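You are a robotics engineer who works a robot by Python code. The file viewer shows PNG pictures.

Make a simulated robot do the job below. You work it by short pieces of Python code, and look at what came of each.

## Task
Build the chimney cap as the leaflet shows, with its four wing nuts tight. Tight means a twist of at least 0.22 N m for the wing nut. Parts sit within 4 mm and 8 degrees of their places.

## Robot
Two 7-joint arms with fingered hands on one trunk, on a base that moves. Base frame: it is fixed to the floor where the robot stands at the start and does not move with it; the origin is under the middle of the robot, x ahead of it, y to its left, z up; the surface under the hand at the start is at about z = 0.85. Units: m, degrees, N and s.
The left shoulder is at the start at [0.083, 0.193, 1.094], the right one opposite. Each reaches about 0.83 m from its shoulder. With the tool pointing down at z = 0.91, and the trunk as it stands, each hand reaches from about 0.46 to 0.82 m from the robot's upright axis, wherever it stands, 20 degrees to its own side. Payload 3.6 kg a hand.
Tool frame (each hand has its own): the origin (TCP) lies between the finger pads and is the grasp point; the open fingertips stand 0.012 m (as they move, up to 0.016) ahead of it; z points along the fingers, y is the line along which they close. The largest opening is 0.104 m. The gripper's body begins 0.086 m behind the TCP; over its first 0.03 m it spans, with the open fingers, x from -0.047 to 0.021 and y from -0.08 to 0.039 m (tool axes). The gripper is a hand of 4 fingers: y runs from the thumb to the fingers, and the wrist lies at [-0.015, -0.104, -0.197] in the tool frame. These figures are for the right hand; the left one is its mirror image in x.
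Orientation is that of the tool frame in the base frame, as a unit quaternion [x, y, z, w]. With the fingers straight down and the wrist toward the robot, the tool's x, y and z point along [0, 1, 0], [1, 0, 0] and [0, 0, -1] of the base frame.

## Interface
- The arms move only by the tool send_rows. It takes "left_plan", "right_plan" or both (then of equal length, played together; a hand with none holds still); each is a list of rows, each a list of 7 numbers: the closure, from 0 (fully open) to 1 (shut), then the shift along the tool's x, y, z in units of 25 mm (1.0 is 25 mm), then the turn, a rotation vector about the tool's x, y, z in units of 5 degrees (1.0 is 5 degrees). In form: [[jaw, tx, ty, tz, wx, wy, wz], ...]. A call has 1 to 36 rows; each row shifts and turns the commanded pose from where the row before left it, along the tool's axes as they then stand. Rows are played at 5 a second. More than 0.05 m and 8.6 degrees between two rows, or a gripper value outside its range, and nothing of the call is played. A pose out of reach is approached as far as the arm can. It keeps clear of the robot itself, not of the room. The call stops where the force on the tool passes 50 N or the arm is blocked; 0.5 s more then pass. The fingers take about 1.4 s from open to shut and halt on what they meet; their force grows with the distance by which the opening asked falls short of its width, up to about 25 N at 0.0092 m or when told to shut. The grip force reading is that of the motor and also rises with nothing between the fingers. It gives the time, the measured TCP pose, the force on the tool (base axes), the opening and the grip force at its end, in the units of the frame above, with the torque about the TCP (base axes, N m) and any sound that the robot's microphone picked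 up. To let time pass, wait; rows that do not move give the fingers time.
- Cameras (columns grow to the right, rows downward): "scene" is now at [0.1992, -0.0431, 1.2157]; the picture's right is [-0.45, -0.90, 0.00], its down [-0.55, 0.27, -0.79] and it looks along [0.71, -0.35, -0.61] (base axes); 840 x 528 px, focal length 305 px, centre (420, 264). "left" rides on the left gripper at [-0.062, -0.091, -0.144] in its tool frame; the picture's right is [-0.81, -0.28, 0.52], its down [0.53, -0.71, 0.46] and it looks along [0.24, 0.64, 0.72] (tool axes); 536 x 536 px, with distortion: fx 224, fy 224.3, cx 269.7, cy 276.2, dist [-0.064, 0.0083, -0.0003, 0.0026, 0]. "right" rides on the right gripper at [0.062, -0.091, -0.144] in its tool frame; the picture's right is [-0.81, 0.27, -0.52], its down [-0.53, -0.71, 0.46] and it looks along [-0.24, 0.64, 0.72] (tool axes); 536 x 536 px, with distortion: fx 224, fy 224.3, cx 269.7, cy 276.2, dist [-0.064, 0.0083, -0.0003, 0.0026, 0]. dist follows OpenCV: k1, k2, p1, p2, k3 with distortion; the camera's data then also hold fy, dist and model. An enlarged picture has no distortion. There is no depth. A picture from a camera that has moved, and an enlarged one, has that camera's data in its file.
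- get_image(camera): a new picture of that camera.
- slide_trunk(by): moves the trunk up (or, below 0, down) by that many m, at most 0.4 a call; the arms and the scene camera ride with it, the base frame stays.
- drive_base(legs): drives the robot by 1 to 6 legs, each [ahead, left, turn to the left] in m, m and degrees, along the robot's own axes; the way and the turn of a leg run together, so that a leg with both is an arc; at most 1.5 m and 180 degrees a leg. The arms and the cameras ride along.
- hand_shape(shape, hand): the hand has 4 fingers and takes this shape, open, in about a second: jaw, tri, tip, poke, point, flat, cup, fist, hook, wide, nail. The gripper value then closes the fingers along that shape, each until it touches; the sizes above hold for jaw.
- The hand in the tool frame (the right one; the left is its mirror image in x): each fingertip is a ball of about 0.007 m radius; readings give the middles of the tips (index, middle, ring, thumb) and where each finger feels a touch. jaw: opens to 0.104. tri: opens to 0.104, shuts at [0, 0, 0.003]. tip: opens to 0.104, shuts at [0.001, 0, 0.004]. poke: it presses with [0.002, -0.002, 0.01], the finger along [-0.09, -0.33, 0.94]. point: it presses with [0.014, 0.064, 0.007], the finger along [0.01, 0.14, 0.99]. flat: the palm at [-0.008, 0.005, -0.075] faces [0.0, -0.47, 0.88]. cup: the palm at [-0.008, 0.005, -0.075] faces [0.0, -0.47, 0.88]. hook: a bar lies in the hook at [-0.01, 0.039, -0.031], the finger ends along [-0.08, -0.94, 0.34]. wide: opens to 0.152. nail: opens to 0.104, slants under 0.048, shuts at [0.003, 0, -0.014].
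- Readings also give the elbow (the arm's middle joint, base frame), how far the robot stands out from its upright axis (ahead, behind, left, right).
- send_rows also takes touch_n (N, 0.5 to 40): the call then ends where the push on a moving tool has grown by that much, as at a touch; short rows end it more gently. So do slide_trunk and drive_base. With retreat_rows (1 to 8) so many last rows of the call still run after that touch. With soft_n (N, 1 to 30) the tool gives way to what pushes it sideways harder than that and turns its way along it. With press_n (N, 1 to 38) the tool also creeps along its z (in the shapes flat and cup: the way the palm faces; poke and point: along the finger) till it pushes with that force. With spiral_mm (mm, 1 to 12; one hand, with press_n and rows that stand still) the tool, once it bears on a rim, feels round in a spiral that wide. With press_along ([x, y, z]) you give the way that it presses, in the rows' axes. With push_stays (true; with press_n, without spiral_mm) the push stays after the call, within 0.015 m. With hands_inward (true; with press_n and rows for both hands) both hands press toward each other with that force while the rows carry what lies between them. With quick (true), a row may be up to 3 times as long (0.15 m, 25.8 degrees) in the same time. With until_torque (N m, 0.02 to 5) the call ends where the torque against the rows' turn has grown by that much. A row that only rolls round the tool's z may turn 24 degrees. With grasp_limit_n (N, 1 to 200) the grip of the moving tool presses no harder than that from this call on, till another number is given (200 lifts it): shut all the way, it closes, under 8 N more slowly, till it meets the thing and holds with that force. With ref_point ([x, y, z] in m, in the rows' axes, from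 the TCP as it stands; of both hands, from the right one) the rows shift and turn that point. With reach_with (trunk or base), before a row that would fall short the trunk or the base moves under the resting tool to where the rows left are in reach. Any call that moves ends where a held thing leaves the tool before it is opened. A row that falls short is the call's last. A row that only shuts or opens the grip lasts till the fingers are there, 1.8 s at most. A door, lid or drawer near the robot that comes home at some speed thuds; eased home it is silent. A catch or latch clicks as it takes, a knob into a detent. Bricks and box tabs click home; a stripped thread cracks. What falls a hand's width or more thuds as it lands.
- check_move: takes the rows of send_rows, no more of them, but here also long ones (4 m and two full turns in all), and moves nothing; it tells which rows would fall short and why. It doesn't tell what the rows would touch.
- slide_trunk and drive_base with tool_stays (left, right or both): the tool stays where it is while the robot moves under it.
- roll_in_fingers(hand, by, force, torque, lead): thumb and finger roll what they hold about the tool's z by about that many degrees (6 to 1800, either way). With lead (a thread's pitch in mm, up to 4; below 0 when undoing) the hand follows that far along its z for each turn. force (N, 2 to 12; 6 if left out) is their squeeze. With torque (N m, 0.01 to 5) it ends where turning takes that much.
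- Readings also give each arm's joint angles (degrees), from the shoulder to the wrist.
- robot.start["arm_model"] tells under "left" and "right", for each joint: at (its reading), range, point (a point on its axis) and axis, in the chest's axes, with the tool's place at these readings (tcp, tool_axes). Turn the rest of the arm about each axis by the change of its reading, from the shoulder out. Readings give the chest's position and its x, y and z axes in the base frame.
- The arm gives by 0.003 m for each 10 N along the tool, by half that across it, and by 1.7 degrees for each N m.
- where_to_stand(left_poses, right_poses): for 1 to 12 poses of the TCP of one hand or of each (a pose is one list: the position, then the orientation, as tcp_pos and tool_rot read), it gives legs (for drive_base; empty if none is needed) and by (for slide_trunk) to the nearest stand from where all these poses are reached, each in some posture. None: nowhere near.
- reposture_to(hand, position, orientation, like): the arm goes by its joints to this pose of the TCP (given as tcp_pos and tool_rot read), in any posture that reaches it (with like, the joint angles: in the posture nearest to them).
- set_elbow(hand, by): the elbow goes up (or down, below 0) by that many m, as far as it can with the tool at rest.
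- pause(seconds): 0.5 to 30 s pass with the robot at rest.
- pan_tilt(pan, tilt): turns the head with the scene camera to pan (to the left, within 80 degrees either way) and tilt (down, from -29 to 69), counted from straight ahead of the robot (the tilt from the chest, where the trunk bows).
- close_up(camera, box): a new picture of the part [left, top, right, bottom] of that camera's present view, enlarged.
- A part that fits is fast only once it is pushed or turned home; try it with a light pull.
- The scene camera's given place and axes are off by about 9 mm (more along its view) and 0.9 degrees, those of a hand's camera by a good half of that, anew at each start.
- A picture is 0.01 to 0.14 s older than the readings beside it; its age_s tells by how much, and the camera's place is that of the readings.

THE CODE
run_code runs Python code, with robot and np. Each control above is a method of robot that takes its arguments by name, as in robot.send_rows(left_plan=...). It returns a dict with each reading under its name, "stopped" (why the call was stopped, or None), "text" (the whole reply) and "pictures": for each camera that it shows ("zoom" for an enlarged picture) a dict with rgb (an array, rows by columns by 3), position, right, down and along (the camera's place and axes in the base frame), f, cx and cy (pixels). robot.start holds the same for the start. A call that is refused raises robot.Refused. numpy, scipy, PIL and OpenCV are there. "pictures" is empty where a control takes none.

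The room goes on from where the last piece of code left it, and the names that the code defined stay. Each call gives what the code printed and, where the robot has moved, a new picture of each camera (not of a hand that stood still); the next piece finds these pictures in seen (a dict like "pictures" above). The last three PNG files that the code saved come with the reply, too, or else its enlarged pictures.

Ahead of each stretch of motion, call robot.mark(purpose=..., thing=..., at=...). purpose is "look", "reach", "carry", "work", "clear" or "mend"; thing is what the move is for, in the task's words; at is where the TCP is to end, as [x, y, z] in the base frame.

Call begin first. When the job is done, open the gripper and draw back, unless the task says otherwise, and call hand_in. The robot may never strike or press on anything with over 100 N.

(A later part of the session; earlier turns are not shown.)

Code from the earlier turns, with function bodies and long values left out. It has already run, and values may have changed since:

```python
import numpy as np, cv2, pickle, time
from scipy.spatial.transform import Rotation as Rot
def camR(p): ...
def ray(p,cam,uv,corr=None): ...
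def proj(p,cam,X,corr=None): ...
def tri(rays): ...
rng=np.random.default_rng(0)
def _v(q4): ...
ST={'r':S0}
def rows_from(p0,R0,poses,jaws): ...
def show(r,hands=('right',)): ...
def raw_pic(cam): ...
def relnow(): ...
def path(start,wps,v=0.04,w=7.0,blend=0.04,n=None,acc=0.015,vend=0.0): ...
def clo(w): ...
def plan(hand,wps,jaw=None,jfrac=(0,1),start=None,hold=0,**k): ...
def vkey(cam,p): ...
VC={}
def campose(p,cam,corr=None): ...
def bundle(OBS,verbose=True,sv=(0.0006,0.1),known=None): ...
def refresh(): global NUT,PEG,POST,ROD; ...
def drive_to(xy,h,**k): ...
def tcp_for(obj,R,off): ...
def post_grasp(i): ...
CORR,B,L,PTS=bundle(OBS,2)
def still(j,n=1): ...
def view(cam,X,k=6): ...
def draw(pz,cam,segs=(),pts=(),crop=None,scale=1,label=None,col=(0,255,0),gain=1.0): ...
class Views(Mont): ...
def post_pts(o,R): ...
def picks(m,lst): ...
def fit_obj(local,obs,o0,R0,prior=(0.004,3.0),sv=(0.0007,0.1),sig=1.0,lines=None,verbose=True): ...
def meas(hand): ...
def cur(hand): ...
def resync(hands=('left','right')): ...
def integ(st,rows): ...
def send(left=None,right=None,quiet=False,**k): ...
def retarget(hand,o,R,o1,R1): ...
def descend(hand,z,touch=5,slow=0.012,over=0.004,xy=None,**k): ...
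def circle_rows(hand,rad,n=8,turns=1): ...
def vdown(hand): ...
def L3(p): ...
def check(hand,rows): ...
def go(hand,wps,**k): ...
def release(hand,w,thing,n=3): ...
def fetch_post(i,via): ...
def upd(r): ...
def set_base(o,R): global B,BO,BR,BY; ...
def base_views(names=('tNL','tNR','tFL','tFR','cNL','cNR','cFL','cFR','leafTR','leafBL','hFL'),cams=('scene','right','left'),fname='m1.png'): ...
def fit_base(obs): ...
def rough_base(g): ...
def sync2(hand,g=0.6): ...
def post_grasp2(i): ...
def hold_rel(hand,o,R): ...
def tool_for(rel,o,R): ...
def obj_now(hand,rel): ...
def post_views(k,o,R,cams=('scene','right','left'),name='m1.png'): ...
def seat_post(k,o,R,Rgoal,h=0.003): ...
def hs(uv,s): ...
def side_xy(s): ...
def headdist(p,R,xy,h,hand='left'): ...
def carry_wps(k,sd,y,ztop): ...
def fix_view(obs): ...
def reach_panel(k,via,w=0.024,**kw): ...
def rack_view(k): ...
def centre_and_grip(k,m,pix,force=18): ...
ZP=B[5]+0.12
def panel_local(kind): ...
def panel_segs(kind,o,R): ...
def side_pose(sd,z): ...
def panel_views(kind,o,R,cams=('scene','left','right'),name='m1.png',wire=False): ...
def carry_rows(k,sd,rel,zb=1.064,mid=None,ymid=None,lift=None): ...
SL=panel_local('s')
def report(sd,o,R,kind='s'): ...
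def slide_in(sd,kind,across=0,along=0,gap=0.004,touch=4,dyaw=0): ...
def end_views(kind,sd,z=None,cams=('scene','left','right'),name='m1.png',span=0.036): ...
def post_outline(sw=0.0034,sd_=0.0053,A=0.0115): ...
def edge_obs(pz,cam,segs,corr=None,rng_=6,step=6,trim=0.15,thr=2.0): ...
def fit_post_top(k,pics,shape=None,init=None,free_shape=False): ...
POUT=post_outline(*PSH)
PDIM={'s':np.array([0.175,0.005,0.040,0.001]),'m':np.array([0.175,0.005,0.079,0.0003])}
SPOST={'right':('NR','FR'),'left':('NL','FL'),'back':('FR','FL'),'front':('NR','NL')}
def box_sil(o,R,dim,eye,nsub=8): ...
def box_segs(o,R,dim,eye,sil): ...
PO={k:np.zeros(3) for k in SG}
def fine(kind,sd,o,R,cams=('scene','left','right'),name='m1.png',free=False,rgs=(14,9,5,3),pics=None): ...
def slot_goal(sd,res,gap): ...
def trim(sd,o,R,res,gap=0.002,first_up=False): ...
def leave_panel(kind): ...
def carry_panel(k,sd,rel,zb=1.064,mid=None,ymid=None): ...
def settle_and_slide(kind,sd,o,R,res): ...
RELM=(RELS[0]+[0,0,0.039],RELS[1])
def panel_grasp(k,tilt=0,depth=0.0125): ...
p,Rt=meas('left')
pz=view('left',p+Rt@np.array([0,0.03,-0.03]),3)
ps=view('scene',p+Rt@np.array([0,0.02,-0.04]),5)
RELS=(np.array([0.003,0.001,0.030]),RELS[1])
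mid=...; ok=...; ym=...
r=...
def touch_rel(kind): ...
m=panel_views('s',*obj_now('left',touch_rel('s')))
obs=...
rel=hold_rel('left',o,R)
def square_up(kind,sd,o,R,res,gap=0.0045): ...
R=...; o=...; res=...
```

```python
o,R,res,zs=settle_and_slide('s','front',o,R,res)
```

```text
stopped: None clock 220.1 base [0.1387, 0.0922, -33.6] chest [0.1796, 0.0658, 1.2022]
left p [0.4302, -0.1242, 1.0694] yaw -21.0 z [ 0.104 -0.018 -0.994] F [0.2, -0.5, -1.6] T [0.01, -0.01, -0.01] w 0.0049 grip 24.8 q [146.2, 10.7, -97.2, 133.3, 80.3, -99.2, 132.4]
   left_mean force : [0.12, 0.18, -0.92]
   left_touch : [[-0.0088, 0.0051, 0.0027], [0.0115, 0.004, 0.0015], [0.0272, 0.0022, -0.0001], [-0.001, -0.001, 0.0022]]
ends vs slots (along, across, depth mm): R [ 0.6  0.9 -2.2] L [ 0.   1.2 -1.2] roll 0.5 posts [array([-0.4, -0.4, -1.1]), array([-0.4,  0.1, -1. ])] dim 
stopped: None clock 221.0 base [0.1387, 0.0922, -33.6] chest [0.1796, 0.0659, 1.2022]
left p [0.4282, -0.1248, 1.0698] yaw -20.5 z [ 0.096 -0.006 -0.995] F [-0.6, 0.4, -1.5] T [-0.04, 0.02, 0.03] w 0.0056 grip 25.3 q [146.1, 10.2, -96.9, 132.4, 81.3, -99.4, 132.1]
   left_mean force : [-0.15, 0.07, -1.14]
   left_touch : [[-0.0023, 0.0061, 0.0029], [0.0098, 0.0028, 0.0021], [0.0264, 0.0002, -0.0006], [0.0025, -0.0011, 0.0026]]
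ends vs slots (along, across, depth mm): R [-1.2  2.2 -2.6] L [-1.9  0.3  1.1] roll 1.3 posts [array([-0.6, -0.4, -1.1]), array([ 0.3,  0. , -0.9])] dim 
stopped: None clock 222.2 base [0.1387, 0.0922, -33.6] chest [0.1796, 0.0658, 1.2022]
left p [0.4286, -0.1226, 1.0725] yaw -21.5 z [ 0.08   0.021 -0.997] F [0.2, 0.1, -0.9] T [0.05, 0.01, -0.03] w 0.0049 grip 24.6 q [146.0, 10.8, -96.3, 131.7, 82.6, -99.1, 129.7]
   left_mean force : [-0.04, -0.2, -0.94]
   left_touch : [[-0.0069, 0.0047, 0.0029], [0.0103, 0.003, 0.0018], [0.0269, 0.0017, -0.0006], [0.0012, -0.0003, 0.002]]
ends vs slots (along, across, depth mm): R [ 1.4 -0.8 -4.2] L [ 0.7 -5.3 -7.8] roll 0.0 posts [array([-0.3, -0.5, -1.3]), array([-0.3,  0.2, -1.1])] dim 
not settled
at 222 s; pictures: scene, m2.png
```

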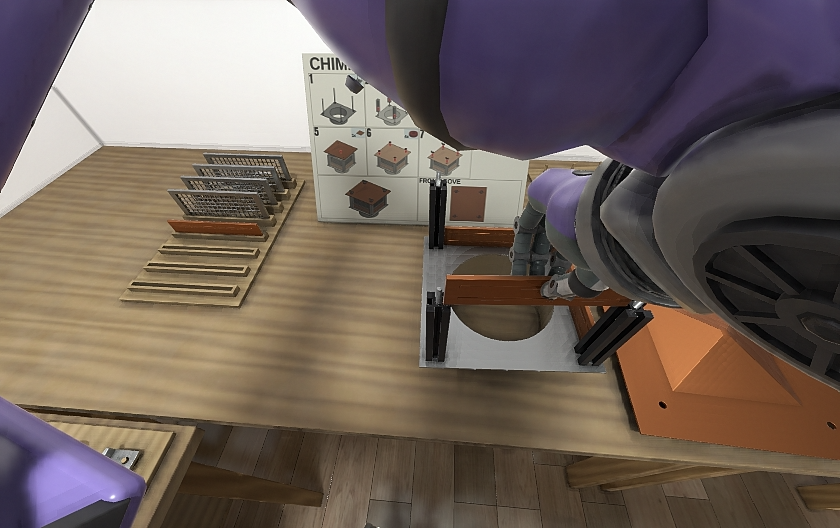

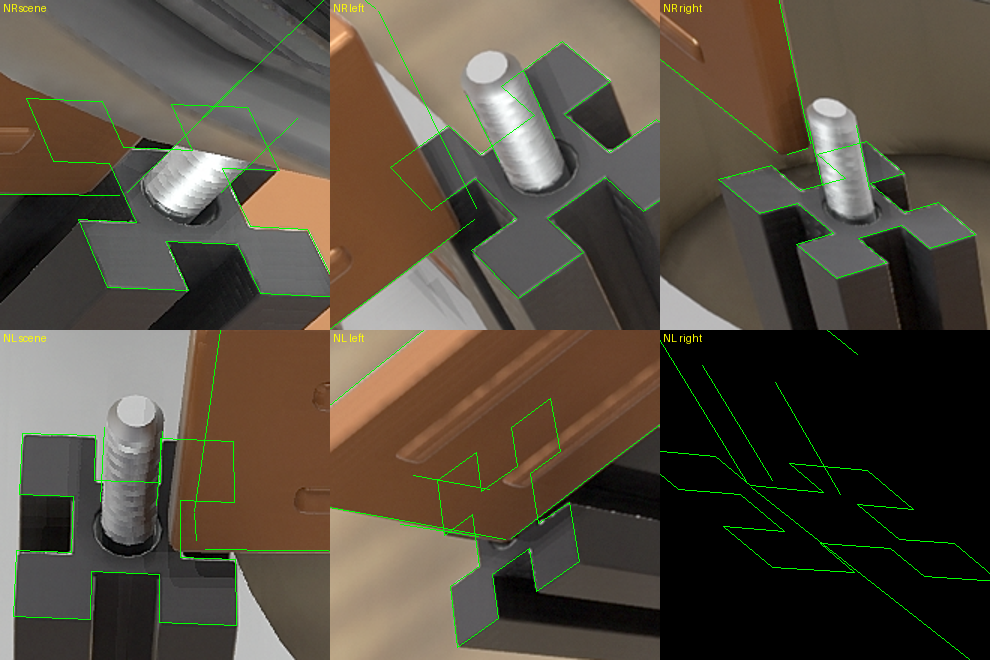

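```python
o,R,res=fine('s','front',o+R[:,0]*0.0025,R,rgs=(14,9,5,3))
rel=hold_rel('left',o,R); print(rel[0],np.degrees(Rot.from_matrix(rel[1]).as_rotvec()),ST['r']['left_fingertips'])
```

```text
ends vs slots (along, across, depth mm): R [ 3.6  0.4 -2.1] L [ 3.3 -3.8 -5.2] roll -0.5 posts [array([-0.4, -0.4, -1.2]), array([-0.4, -0.2, -1. ])] dim 
[ 0.0024 -0.0011  0.0327] [ 4.5553 -1.5758 -7.1597] [[-0.0073, 0.009, 0.0033], [0.0109, 0.0078, 0.002], [0.0274, 0.0063, 0.0012], [-0.0002, -0.0058, 0.0007]]
at 222 s; pictures: m1.png
```

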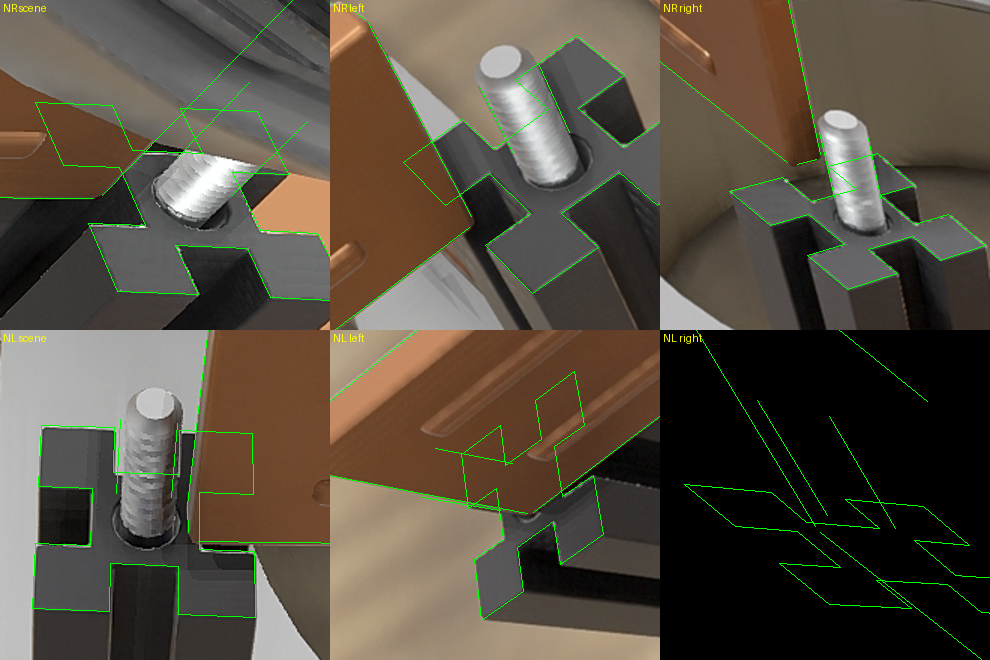

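```python
def goal_ends(sd,res,dR,dL):
    og,Rg=slot_goal(sd,res,-(dR+dL)/2); return og,Rg@Rot.from_euler('y',np.arctan2(dR-dL,0.175)).as_matrix()
def step_to(kind,sd,o,R,res,goals,touch=3,name='m1.png'):
    G=[goal_ends(sd,res,*g) for g in goals]; rows=[]; st=cur('left')
    for g in G:
        T=retarget('left',o,R,*g); rows+=plan('left',[T],start=st,v=0.0025,w=1.0,acc=0.005); st=T
    r=send(left=rows,touch_n=touch)
    rel_g=G[-1]
    return fine(kind,sd,*rel_g,name=name,rgs=(24,16,10,5,3))
o,R,res=step_to('s','front',o,R,res,[(-0.002,-0.005),(0.0025,-0.0035)])
```

```text
stopped: stopped in row 4 (left hand): the force on the tool changed by as much as was asked; the commanded pose now lies on the row's line, as far along as the tool got clock 224.0 base [0.1387, 0.0922, -33.6] chest [0.1796, 0.0659, 1.2022]
left p [0.4286, -0.127, 1.0684] yaw -22.9 z [ 0.093  0.026 -0.995] F [-0.2, -0.5, 0.2] T [-0.05, 0.04, 0.01] w 0.005 grip 25.1 q [145.7, 10.0, -97.0, 131.0, 81.4, -98.9, 128.2]
   left_touch : [[-0.0101, 0.0038, 0.0027], [0.01, 0.0025, 0.0024], [0.0267, 0.0017, 0.0], [-0.0008, -0.0023, 0.0023]]
   stopped in row 4 (left hand) : the force on the tool changed by as much as was asked; the commanded pose now lies on the row's line, as far along as the tool got
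ends vs slots (along, across, depth mm): R [-0.4  0.5  1.7] L [-1.   0.6 -9.3] roll 3.1 posts [array([-0.2,  0.1, -1. ]), array([-0.2,  0.3, -0.9])] dim
at 224 s; pictures: scene, left, m1.png
```

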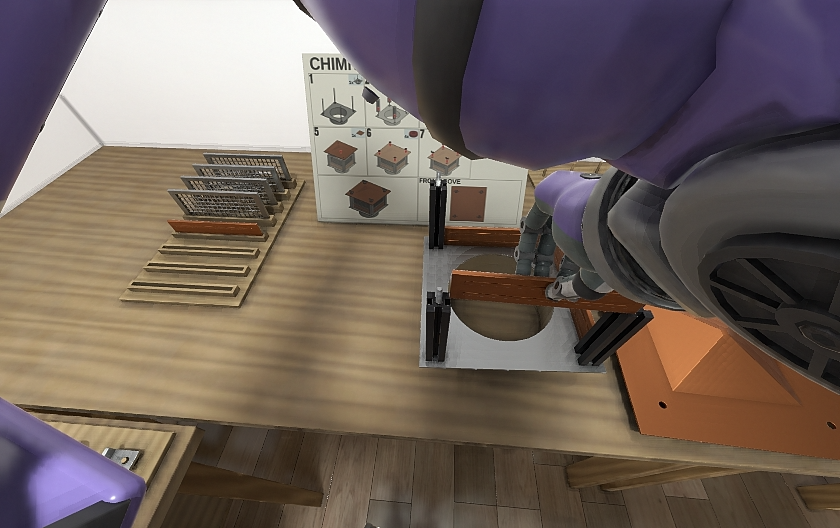

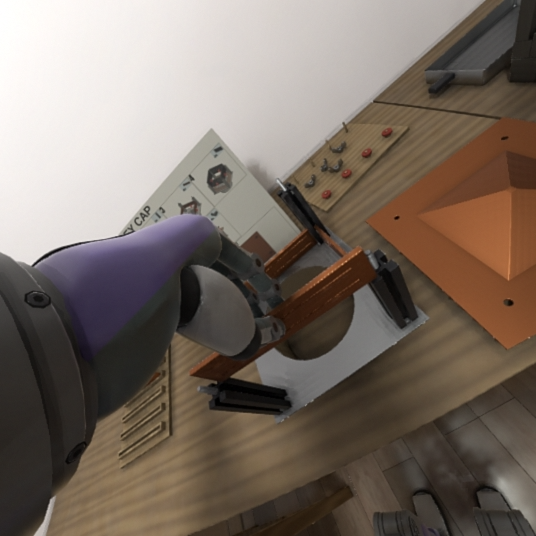

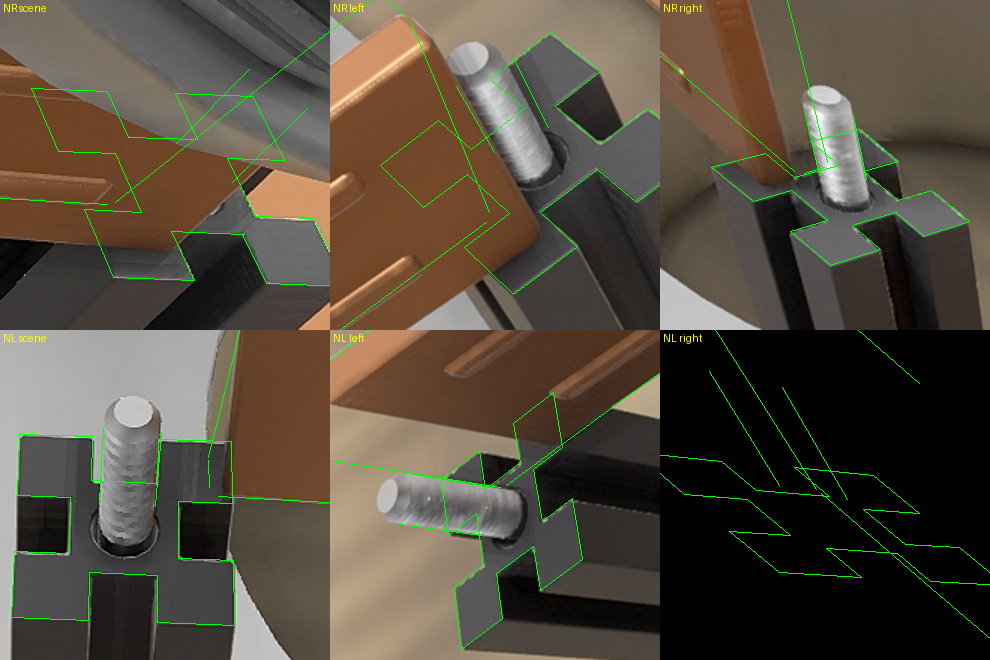

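```python
def refit(kind,sd,res,eR,eL,roll=0,**k):
    o0,R0=side_pose(sd,ZP); a=res['slotR']+R0@(np.array(eR)/1000); b=res['slotL']+R0@(np.array(eL)/1000)
    x=(b-a)/np.linalg.norm(b-a); z=R0@np.array([0,np.sin(np.radians(roll)),np.cos(np.radians(roll))]); z-=x*(z@x); z/=np.linalg.norm(z)
    return fine(kind,sd,(a+b)/2,np.array([x,np.cross(z,x),z]).T,**k)
o,R,res=refit('s','front',res,(-2.5,-5.5,0),(-3,1.5,-8),0,rgs=(24,16,10,5,3))
rel=hold_rel('left',o,R); print(rel[0],np.degrees(Rot.from_matrix(rel[1]).as_rotvec()),ST['r']['left_fingertips'])
```

```text
ends vs slots (along, across, depth mm): R [-2.6 -6.6 -0.6] L [-3.4  6.8 -0.5] roll 0.7 posts [array([-0.4, -0.1, -0.9]), array([-0.4,  0.2, -1.1])] dim 
[ 0.0004 -0.0007  0.0317] [ 3.7714 -3.3339 -2.8486] [[-0.0098, 0.0085, 0.0031], [0.01, 0.0081, 0.002], [0.0268, 0.007, 0.0005], [-0.0008, -0.0072, 0.0028]]
at 224 s; pictures: m1.png
```

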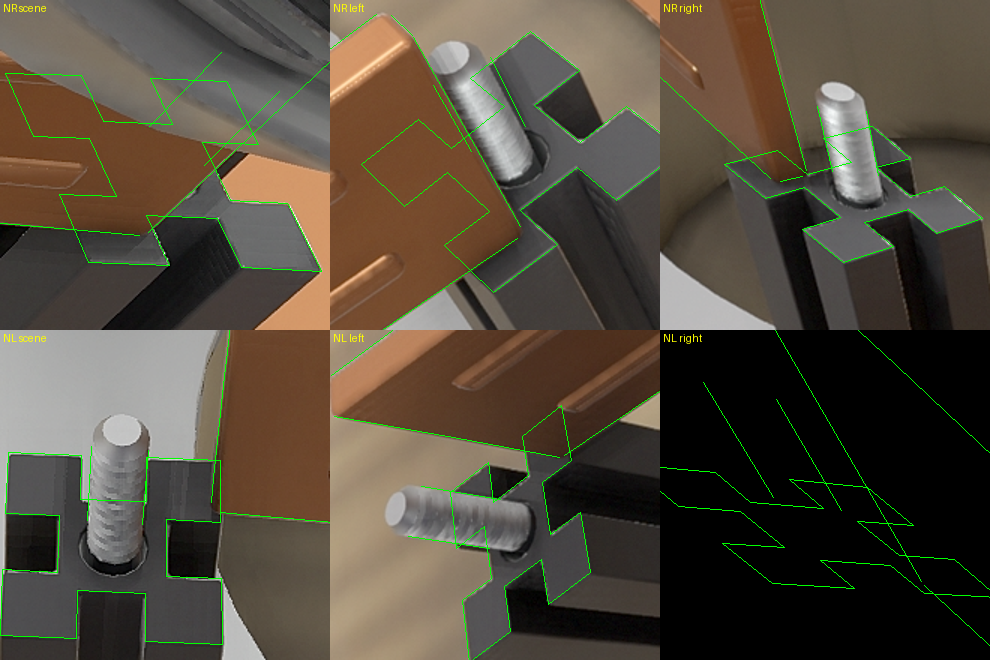

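```python
p,Rt=cur('left'); R0=side_pose('front',0)[1]
r=send(left=plan('left',[(p+[0,0,0.009]+R0[:,0]*0.001,Rt)],v=0.005,acc=0.004,hold=3)); print(r['left_fingertips'])
relA=rel; m=panel_views('s',*obj_now('left',rel))
```

```text
stopped: None clock 225.3 base [0.1387, 0.0922, -33.6] chest [0.1796, 0.0658, 1.2022]
left p [0.4305, -0.1262, 1.0774] yaw -22.8 z [ 0.094  0.029 -0.995] F [-0.2, -0.4, -1.0] T [0.01, 0.02, 0.01] w 0.005 grip 24.6 q [146.4, 10.7, -95.8, 130.6, 82.6, -99.3, 126.9]
   left_mean force : [-0.13, 0.06, -1.07]
   left_touch : [[-0.0062, 0.0044, 0.0025], [0.0099, 0.0027, 0.0024], [0.0276, 0.0005, -0.0019], [0.0003, -0.0013, 0.002]]
[[-0.0052, 0.0088, 0.0041], [0.0112, 0.0082, 0.0019], [0.0268, 0.0061, 0.0007], [-0.0001, -0.0064, 0.0012]]
at 225 s; pictures: scene, left, m1.png
```

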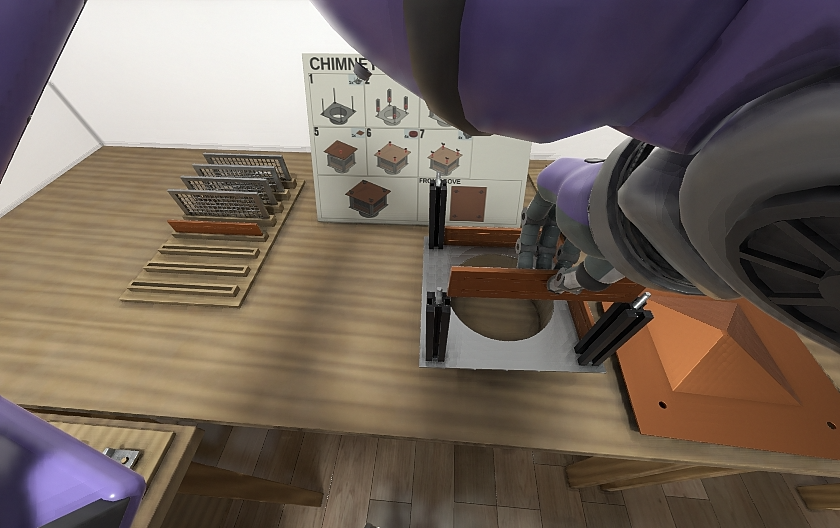

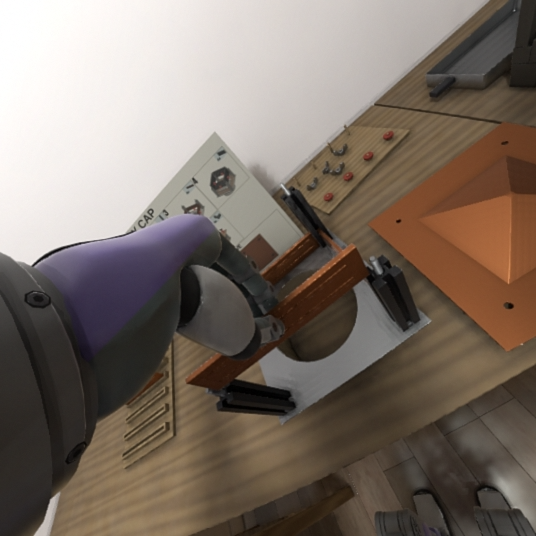

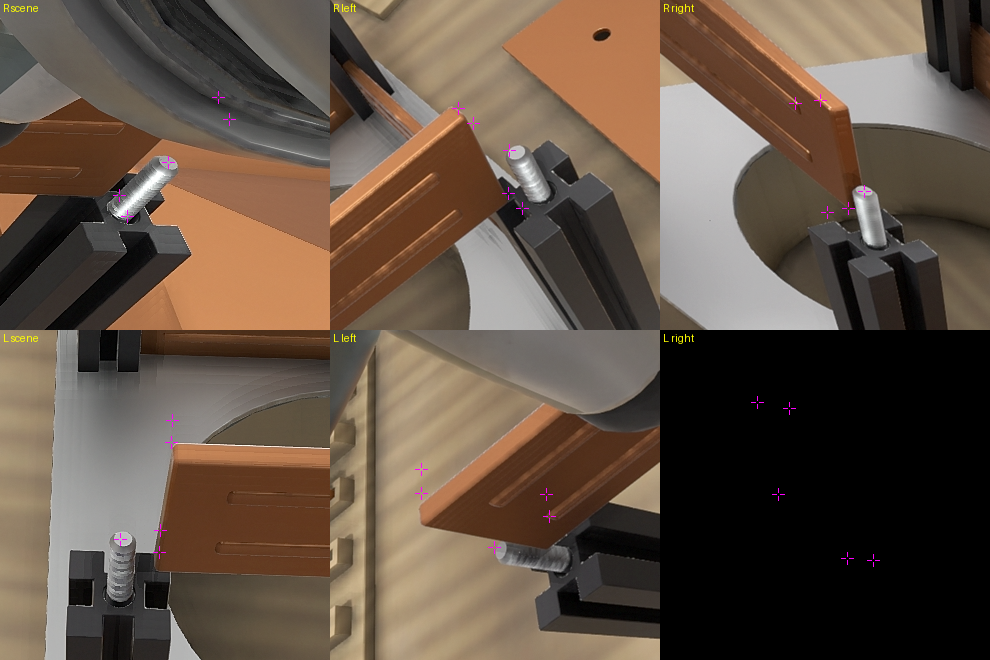

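```python
def take_pics(kind,sd,o,R,cams):
    pics=[]
    for e,k in zip('RL',SPOST[sd]):
        c=(o+R@panel_local(kind)['b'+e]+PTS['t'+k]-[0,0,0.012])/2
        for cam in cams: pics.append((cam,view(cam,c,6 if cam=='scene' else 4.5),k,c))
    return pics
def gradmaps(pz,sig):
    key='_gm%g'%sig
    if key not in pz:
        im=cv2.GaussianBlur((255*(pz['rgb']/255.)**0.7).astype(np.float32),(0,0),1.0)
        gx=cv2.Sobel(im,cv2.CV_32F,1,0)/8; gy=cv2.Sobel(im,cv2.CV_32F,0,1)/8
        J=np.stack([(gx*gx).sum(2),(gx*gy).sum(2),(gy*gy).sum(2)],-1); mag=np.sqrt(J[...,0]+J[...,2])+1e-6
        w=np.clip((mag-0.8)/3,0,1)/mag**2
        ok=cv2.erode((pz['rgb'].sum(2)>3).astype(np.uint8),np.ones((9,9),np.uint8))
        pz[key]=cv2.GaussianBlur(np.stack([(J[...,0]-J[...,2])*w*ok,2*J[...,1]*w*ok],-1).astype(np.float32),(0,0),sig)*sig
    return pz[key]
def score_pts(pz,U,nrm,sig):
    G=gradmaps(pz,sig); H,W=G.shape[:2]; u=np.round(U[...,0]).astype(int); v=np.round(U[...,1]).astype(int)
    ok=(u>=0)&(u<W)&(v>=0)&(v<H); g=G[np.clip(v,0,H-1),np.clip(u,0,W-1)]
    return (np.clip(g[...,0]*(nrm[:,0]**2-nrm[:,1]**2)+g[...,1]*2*nrm[:,0]*nrm[:,1],0,1.2)*ok).sum(-1)
def sample_segs(pz,cam,S,step=0.002,corr=None):
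    X=[];N=[]
    for a,b in S:
        n=max(1,int(np.linalg.norm(b-a)/step)); ua,ub=proj(pz,cam,a,corr),proj(pz,cam,b,corr); d=(ub-ua)/(np.linalg.norm(ub-ua)+1e-9)
        for s in (np.arange(n)+0.5)/n: X.append(a+s*(b-a)); N.append([-d[1],d[0]])
    return np.array(X),np.array(N)
def coarse(kind,sd,o,R,pics):
    cams=[]
    for p_ in pics:
        if p_[0] not in cams: cams.append(p_[0])
    for cam in cams:      # view shift from the posts
        mine=[p_ for p_ in pics if p_[0]==cam]; VC.pop(vkey(cam,mine[0][1]),None)
        if cam=='scene': continue
        D=rng.normal(size=(4000,3))*0.0016; sc=-0.6*((D/0.0016)**2).sum(1)
        for _,pz,k,c in mine:
            op=np.r_[PTS['t'+k][:2]+PO[k][:2],ZP]; X,N=sample_segs(pz,cam,[(op+BR@a,op+BR@b) for a,b in POUT])
            sc=sc+score_pts(pz,proj(pz,cam,(X[None]-D[:,None]).reshape(-1,3)).reshape(len(D),-1,2),N,2)
        d=D[np.argsort(-sc)[:5]].mean(0); VC[vkey(cam,mine[0][1])]=np.r_[camR(mine[0][1]).T@d,0,0,0]
    pre=[]
    for cam,pz,k,c in pics:
        eye=campose(pz,cam)[0]; X,N=sample_segs(pz,cam,box_segs(o,R,PDIM[kind],eye,box_sil(o,R,PDIM[kind],eye)),0.003)
        near=np.linalg.norm(X-c,axis=1)<0.07; pre.append((cam,pz,(X[near]-o)@R,N[near]))
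    sd0=np.r_[0.003,0.003,0.003,np.radians([2.5,1.5,2.5])]; pop=rng.normal(size=(12000,6))*sd0
    for sig,spread in ((6,0.3),(4,0.15),(3,0.08),(2,0.04),(2,0)):
        Rm=Rot.from_rotvec(pop[:,3:]).as_matrix(); sc=-0.8*((pop/sd0)**2).sum(1)
        for cam,pz,Xl,N in pre:
            W=o+pop[:,None,:3]+np.einsum('ij,njk,mk->nmi',R,Rm,Xl,optimize=True)
            sc=sc+score_pts(pz,proj(pz,cam,W.reshape(-1,3)).reshape(len(pop),-1,2),N,sig)
        top=pop[np.argsort(-sc)[:60]]; pop=np.r_[top,np.repeat(top,60,0)+rng.normal(size=(3600,6))*sd0*spread]
    return o+top[0,:3],R@Rot.from_rotvec(top[0,3:]).as_matrix()
_fine=fine
def measure(kind,sd,o,R,cams=('scene','left','right'),name='m1.png'):
    pics=take_pics(kind,sd,o,R,cams); o,R=coarse(kind,sd,o,R,pics)
    o,R,res=_fine(kind,sd,o,R,cams=cams,name=name,pics=pics,rgs=(18,10,6,4,3))
    rel=hold_rel('left',o,R); print('   in hand',np.round(rel[0]*1000,1),np.round(np.degrees(Rot.from_matrix(rel[1]).as_rotvec()),1))
    return o,R,res
t0=time.time(); o,R,res=measure('s','front',*obj_now('left',(relA[0],Rot.from_rotvec(np.radians([4,-2,-6])).as_matrix()))); print(time.time()-t0)
```

```text
ends vs slots (along, across, depth mm): R [ 0.7  2.2 -6.1] L [  0.2   0.  -13.2] roll 0.2 posts [array([-0.5, -0.4, -1. ]), array([-0.5, -0.1, -1.1])] dim 
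   in hand [ 2.  -1.5 31.6] [ 4.5 -1.  -7.7]
27.191598176956177
at 225 s; pictures: m1.png
```

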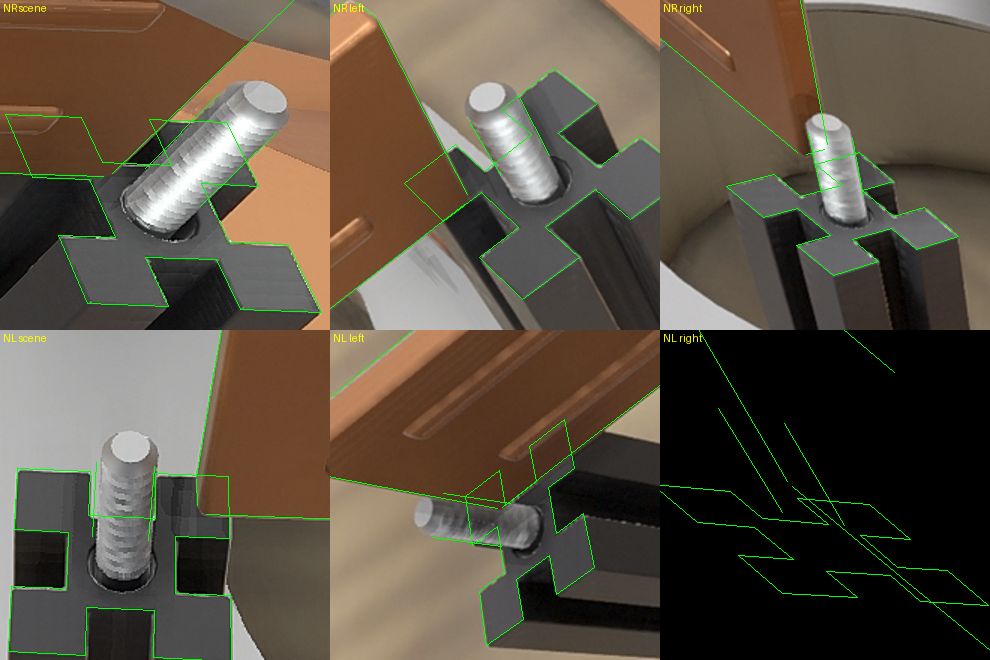

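```python
import inspect
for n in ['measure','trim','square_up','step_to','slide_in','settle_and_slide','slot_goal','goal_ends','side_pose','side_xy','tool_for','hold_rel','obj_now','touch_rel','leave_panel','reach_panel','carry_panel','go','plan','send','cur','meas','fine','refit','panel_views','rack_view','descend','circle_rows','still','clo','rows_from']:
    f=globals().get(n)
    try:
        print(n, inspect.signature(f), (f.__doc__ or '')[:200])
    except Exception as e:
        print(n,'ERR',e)
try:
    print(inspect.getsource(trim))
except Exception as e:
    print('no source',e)
print(o,R,res)
print(cur('left'),meas('left'))
```

```text
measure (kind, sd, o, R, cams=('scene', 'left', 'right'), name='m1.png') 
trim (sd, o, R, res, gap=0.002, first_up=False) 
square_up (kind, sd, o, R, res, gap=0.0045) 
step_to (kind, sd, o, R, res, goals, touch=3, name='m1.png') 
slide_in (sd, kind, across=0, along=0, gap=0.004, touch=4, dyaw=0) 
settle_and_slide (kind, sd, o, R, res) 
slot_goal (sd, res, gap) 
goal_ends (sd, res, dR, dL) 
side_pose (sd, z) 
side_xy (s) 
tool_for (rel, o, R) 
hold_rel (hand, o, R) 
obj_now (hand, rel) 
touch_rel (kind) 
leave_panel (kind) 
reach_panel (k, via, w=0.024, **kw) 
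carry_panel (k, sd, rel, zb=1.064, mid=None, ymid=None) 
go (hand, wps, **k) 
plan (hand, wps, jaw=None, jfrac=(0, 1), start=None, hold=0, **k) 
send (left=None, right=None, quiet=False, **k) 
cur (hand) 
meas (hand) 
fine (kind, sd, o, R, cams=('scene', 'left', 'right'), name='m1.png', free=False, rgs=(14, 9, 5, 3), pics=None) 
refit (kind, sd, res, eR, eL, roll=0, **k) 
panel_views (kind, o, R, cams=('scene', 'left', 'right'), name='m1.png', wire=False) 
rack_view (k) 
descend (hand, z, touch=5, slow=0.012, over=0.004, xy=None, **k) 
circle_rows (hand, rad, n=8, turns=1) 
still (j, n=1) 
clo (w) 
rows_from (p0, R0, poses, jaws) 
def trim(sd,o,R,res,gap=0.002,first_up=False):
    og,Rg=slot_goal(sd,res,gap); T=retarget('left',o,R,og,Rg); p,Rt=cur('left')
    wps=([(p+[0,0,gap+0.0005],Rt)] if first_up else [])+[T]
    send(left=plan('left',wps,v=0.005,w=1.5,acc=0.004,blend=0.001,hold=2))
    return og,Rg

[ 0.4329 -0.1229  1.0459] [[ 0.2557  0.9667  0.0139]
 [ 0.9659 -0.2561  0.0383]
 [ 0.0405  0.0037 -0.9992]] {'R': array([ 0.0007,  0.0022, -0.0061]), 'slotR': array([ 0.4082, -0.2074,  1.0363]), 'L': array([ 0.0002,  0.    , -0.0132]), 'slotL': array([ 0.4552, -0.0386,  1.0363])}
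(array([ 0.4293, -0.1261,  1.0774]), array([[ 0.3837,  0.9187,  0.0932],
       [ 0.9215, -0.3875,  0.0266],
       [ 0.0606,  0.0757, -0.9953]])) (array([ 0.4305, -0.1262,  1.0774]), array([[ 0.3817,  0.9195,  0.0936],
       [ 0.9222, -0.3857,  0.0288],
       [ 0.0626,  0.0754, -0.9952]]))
at 225 s; pictures: none, as the robot has not moved
```

```python
def square_up2(kind,sd,o,R,res,gap=0.0035):
    Ta=retarget('left',o,R,*slot_goal(sd,res,max(o[2]-ZP-0.005,gap+0.002))); og,Rg=slot_goal(sd,res,gap); Tb=retarget('left',o,R,og,Rg)
    r=go('left',[Ta,Tb],v=0.006,w=1.6,acc=0.004,blend=0.003,hold=2); print(r['left_fingertips'])
    return measure(kind,sd,og,Rg)
robot.mark(purpose='carry',thing='slat',at=L3(cur('left')[0]-[0,0,0.126]))
o,R,res=square_up2('s','front',o,R,res)
```

```text
stopped: None clock 226.6 base [0.1387, 0.0922, -33.6] chest [0.1796, 0.0658, 1.2022]
left p [0.4299, -0.1242, 1.072] yaw -23.2 z [ 0.074 -0.011 -0.997] F [-0.3, -0.6, -1.8] T [0.01, 0.01, -0.01] w 0.005 grip 24.5 q [145.4, 12.2, -96.1, 133.1, 80.3, -98.0, 128.8]
   left_mean force : [0.18, 0.01, -0.67]
   left_touch : [[-0.0058, 0.0051, 0.003], [0.0104, 0.0026, 0.0021], [0.0265, 0.0003, -0.0009], [0.0003, -0.0013, 0.0022]]
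[[-0.0052, 0.0088, 0.0041], [0.0112, 0.0082, 0.0019], [0.0268, 0.0061, 0.0007], [-0.0001, -0.0064, 0.0012]]
ends vs slots (along, across, depth mm): R [ 1.  -0.5 -3. ] L [ 0.7 -0.7 -2.9] roll -0.2 posts [array([-0.4, -0.3, -1. ]), array([-0.4, -0.1, -1. ])] dim 
   in hand [ 2.  -1.9 32.7] [ 4.4 -0.9 -7.7]
at 227 s; pictures: scene, left, m1.png
```

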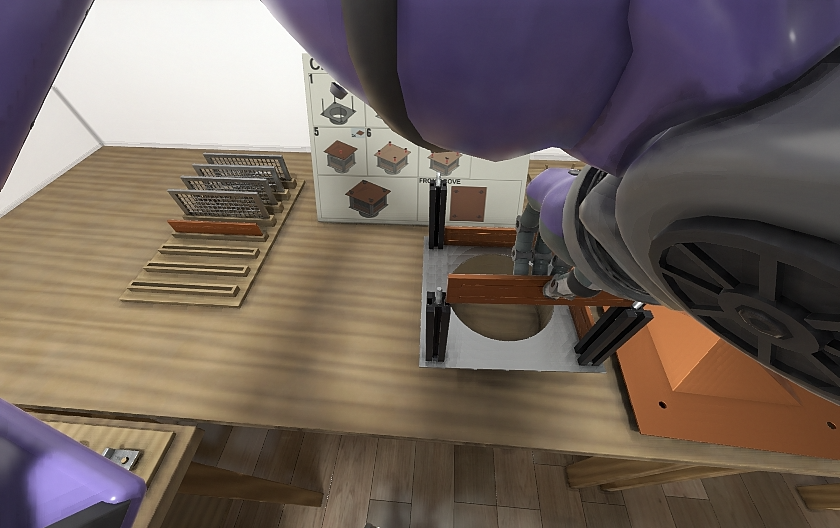

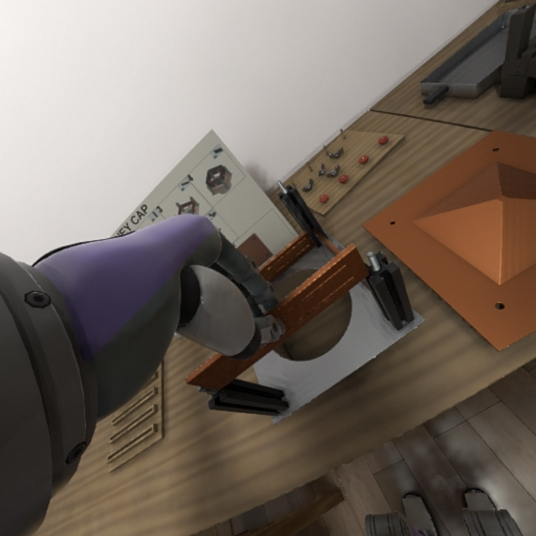

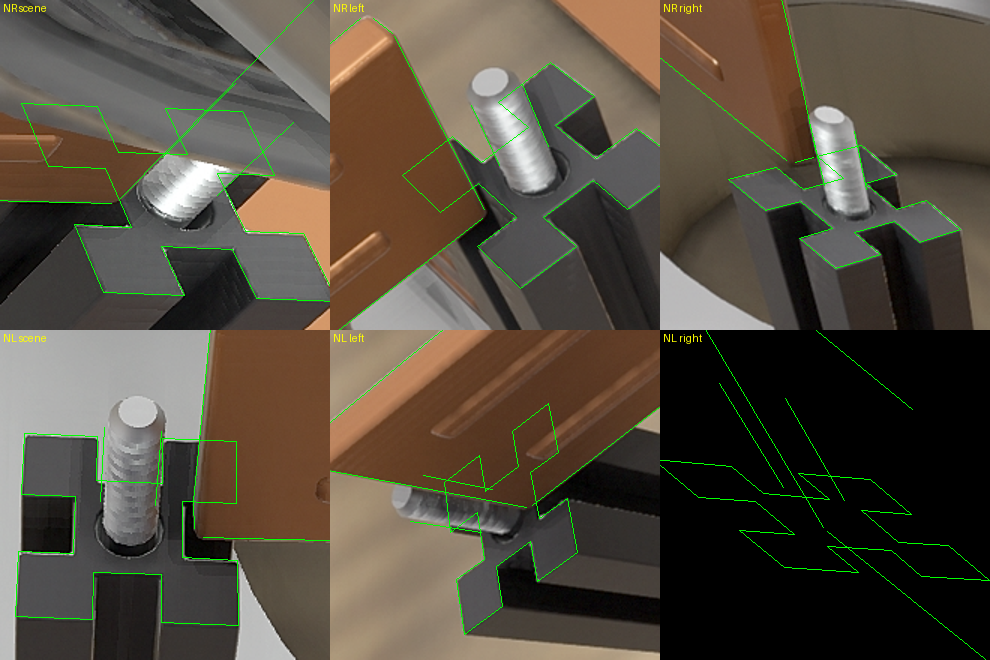

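```python
zs=slide_in('front','s',across=0.0005,along=-0.0007,gap=0.003)
```

```text
stopped: stopped in row 5 (left hand): the force on the tool changed by as much as was asked; the commanded pose now lies on the row's line, as far along as the tool got clock 228.1 base [0.1387, 0.0922, -33.6] chest [0.1795, 0.0659, 1.2022]
left p [0.4297, -0.1256, 1.0681] yaw -23.3 z [ 0.073 -0.009 -0.997] F [0.4, 0.3, -1.8] T [0.02, -0.01, -0.01] w 0.0054 grip 25.8 q [145.0, 11.8, -96.5, 132.9, 79.8, -98.0, 129.2]
   left_touch : [[-0.0075, 0.006, 0.0028], [0.0104, 0.0028, 0.0018], [0.0251, 0.0019, 0.0], [-0.0024, -0.0015, 0.0022]]
   stopped in row 5 (left hand) : the force on the tool changed by as much as was asked; the commanded pose now lies on the row's line, as far along as the tool got
above seat 0.1196 elbow [0.5474, 0.0929, 1.3404]
at 228 s; pictures: scene, left
```

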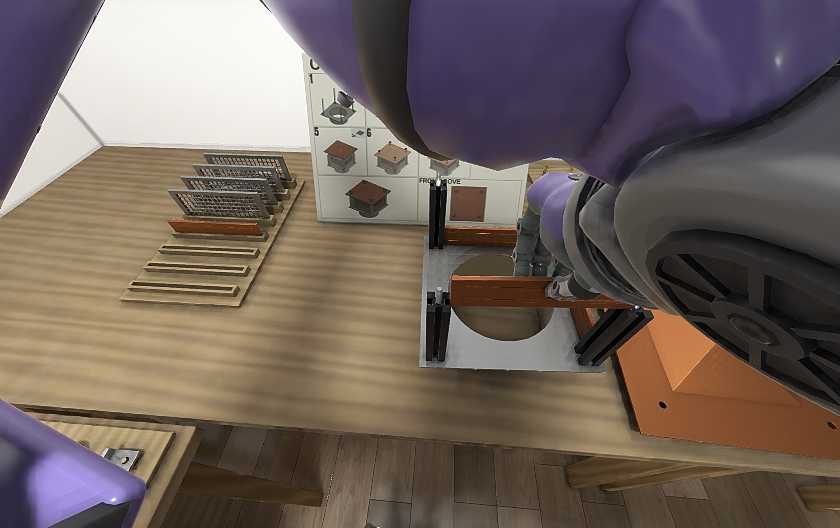

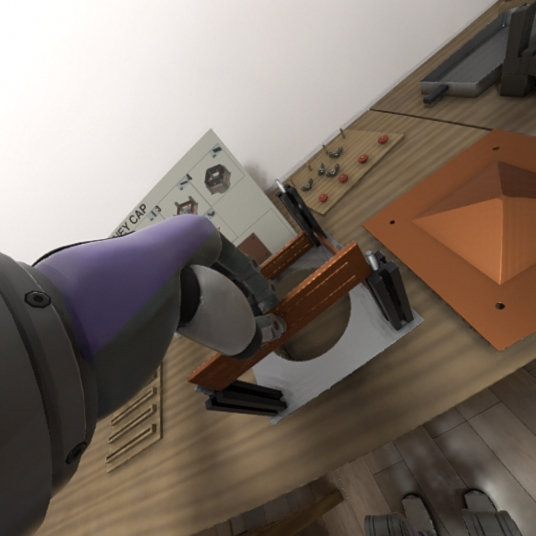

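```python
o,R,res=measure('s','front',o-[0,0.001,0.003],R)
```

```text
ends vs slots (along, across, depth mm): R [-2.4 -1.3 -0.6] L [-2.7 -2.6 -0.3] roll -3.1 posts [array([-0.3, -0.4, -1.1]), array([-0.2, -0. , -0.6])] dim 
   in hand [-0.1 -2.8 31.3] [ 7.2 -1.2 -8.1]
at 228 s; pictures: m1.png
```

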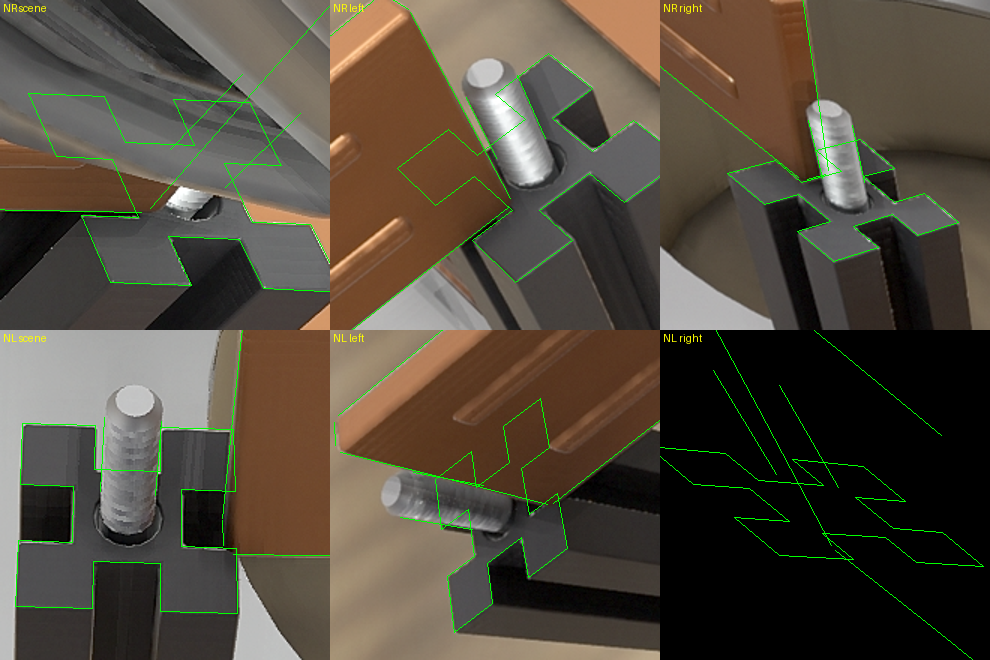

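```python
R0=side_pose('front',0)[1]
p,Rt=cur('left')
robot.mark(purpose='mend',thing='slat',at=L3(p+[0,0,0.002]))
a=(p+[0,0,0.0022],Rt); b=(p+[0,0,0.0022]+R0@np.array([0.0015,0.0008,0]),Rt)
r=send(left=rows_from(p,Rt,[a,b,b,b],[1,1,1,1]))
o,R,res=measure('s','front',o+[0,0.002,0.002],R)
```

```text
stopped: None clock 229.1 base [0.1387, 0.0922, -33.6] chest [0.1796, 0.0658, 1.2022]
left p [0.4287, -0.1253, 1.0698] yaw -23.3 z [ 0.073 -0.009 -0.997] F [0.4, 0.5, -0.4] T [-0.02, 0.0, 0.03] w 0.0053 grip 24.8 q [145.1, 12.1, -96.3, 133.1, 80.0, -98.1, 128.9]
   left_mean force : [0.42, 0.31, -1.1]
   left_touch : [[-0.0076, 0.0056, 0.0028], [0.0096, 0.0031, 0.0021], [0.0261, 0.0006, -0.0005], [-0.002, -0.0005, 0.0018]]
ends vs slots (along, across, depth mm): R [-2.1 -0.9 -3.3] L [-2.5 -2.5 -0.8] roll -3.1 posts [array([-0.4, -0.4, -1. ]), array([-0.4,  0. , -0.8])] dim 
   in hand [ 0.3 -1.7 31.4] [ 7.2 -1.9 -8.2]
at 229 s; pictures: scene, m1.png
```

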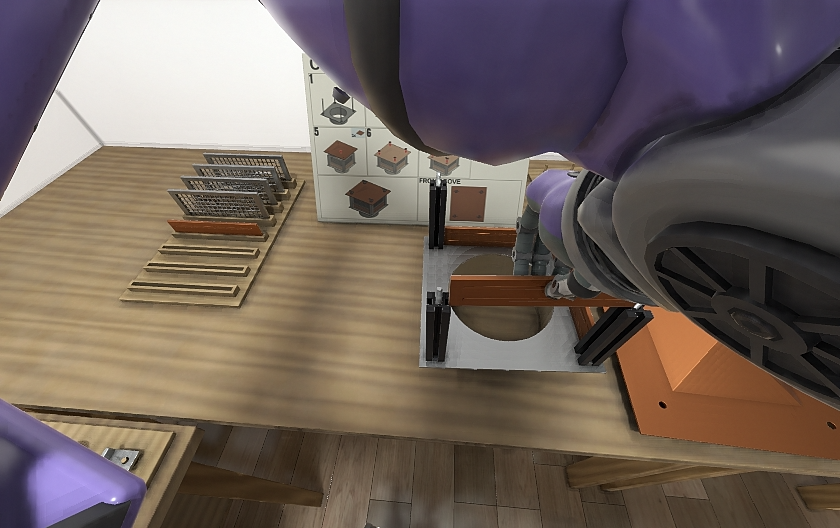

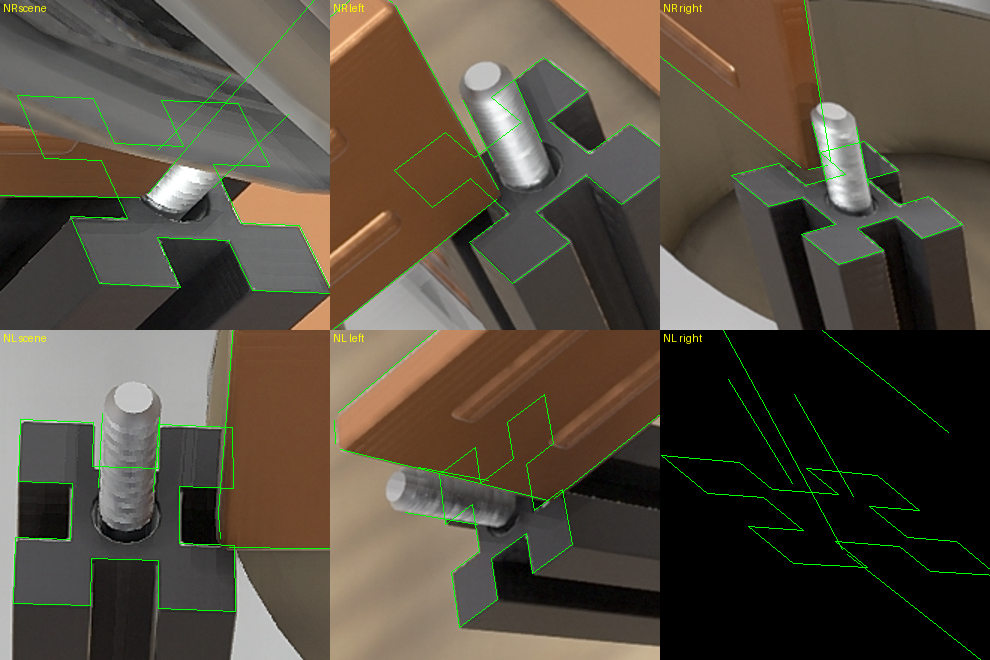

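```python
print(ST['r']['left_fingertips'])
og,Rg=trim('front',o,R,res,gap=0.003)
print(ST['r']['left_fingertips'])
o,R,res=measure('s','front',og,Rg)
```

```text
[[-0.0067, 0.009, 0.0036], [0.0107, 0.0082, 0.0032], [0.0272, 0.0066, -0.0004], [-0.0025, -0.0064, 0.0005]]
stopped: None clock 230.4 base [0.1387, 0.0922, -33.6] chest [0.1797, 0.0658, 1.2022]
left p [0.4304, -0.1229, 1.0723] yaw -23.7 z [ 0.133 -0.013 -0.991] F [-0.7, -0.3, -1.7] T [0.03, -0.02, -0.06] w 0.0045 grip 24.4 q [146.2, 10.6, -96.9, 134.2, 78.9, -99.9, 130.4]
   left_mean force : [-0.29, 0.2, -1.16]
   left_touch : [[-0.0082, 0.005, 0.0031], [0.0098, 0.0034, 0.0025], [0.0266, 0.001, 0.0002], [-0.001, -0.0003, 0.0019]]
[[-0.0067, 0.009, 0.0036], [0.0107, 0.0082, 0.0032], [0.0272, 0.0066, -0.0004], [-0.0017, -0.0057, 0.0011]]
ends vs slots (along, across, depth mm): R [ 0.5  0.8 -4.4] L [ 0.4  2.2 -3.6] roll 1.1 posts [array([-0.3, -0.2, -1. ]), array([-0.6, -0. , -0.8])] dim 
   in hand [-0.1 -1.5 32.1] [ 6.3 -2.1 -7.6]
at 230 s; pictures: scene, left, m1.png
```

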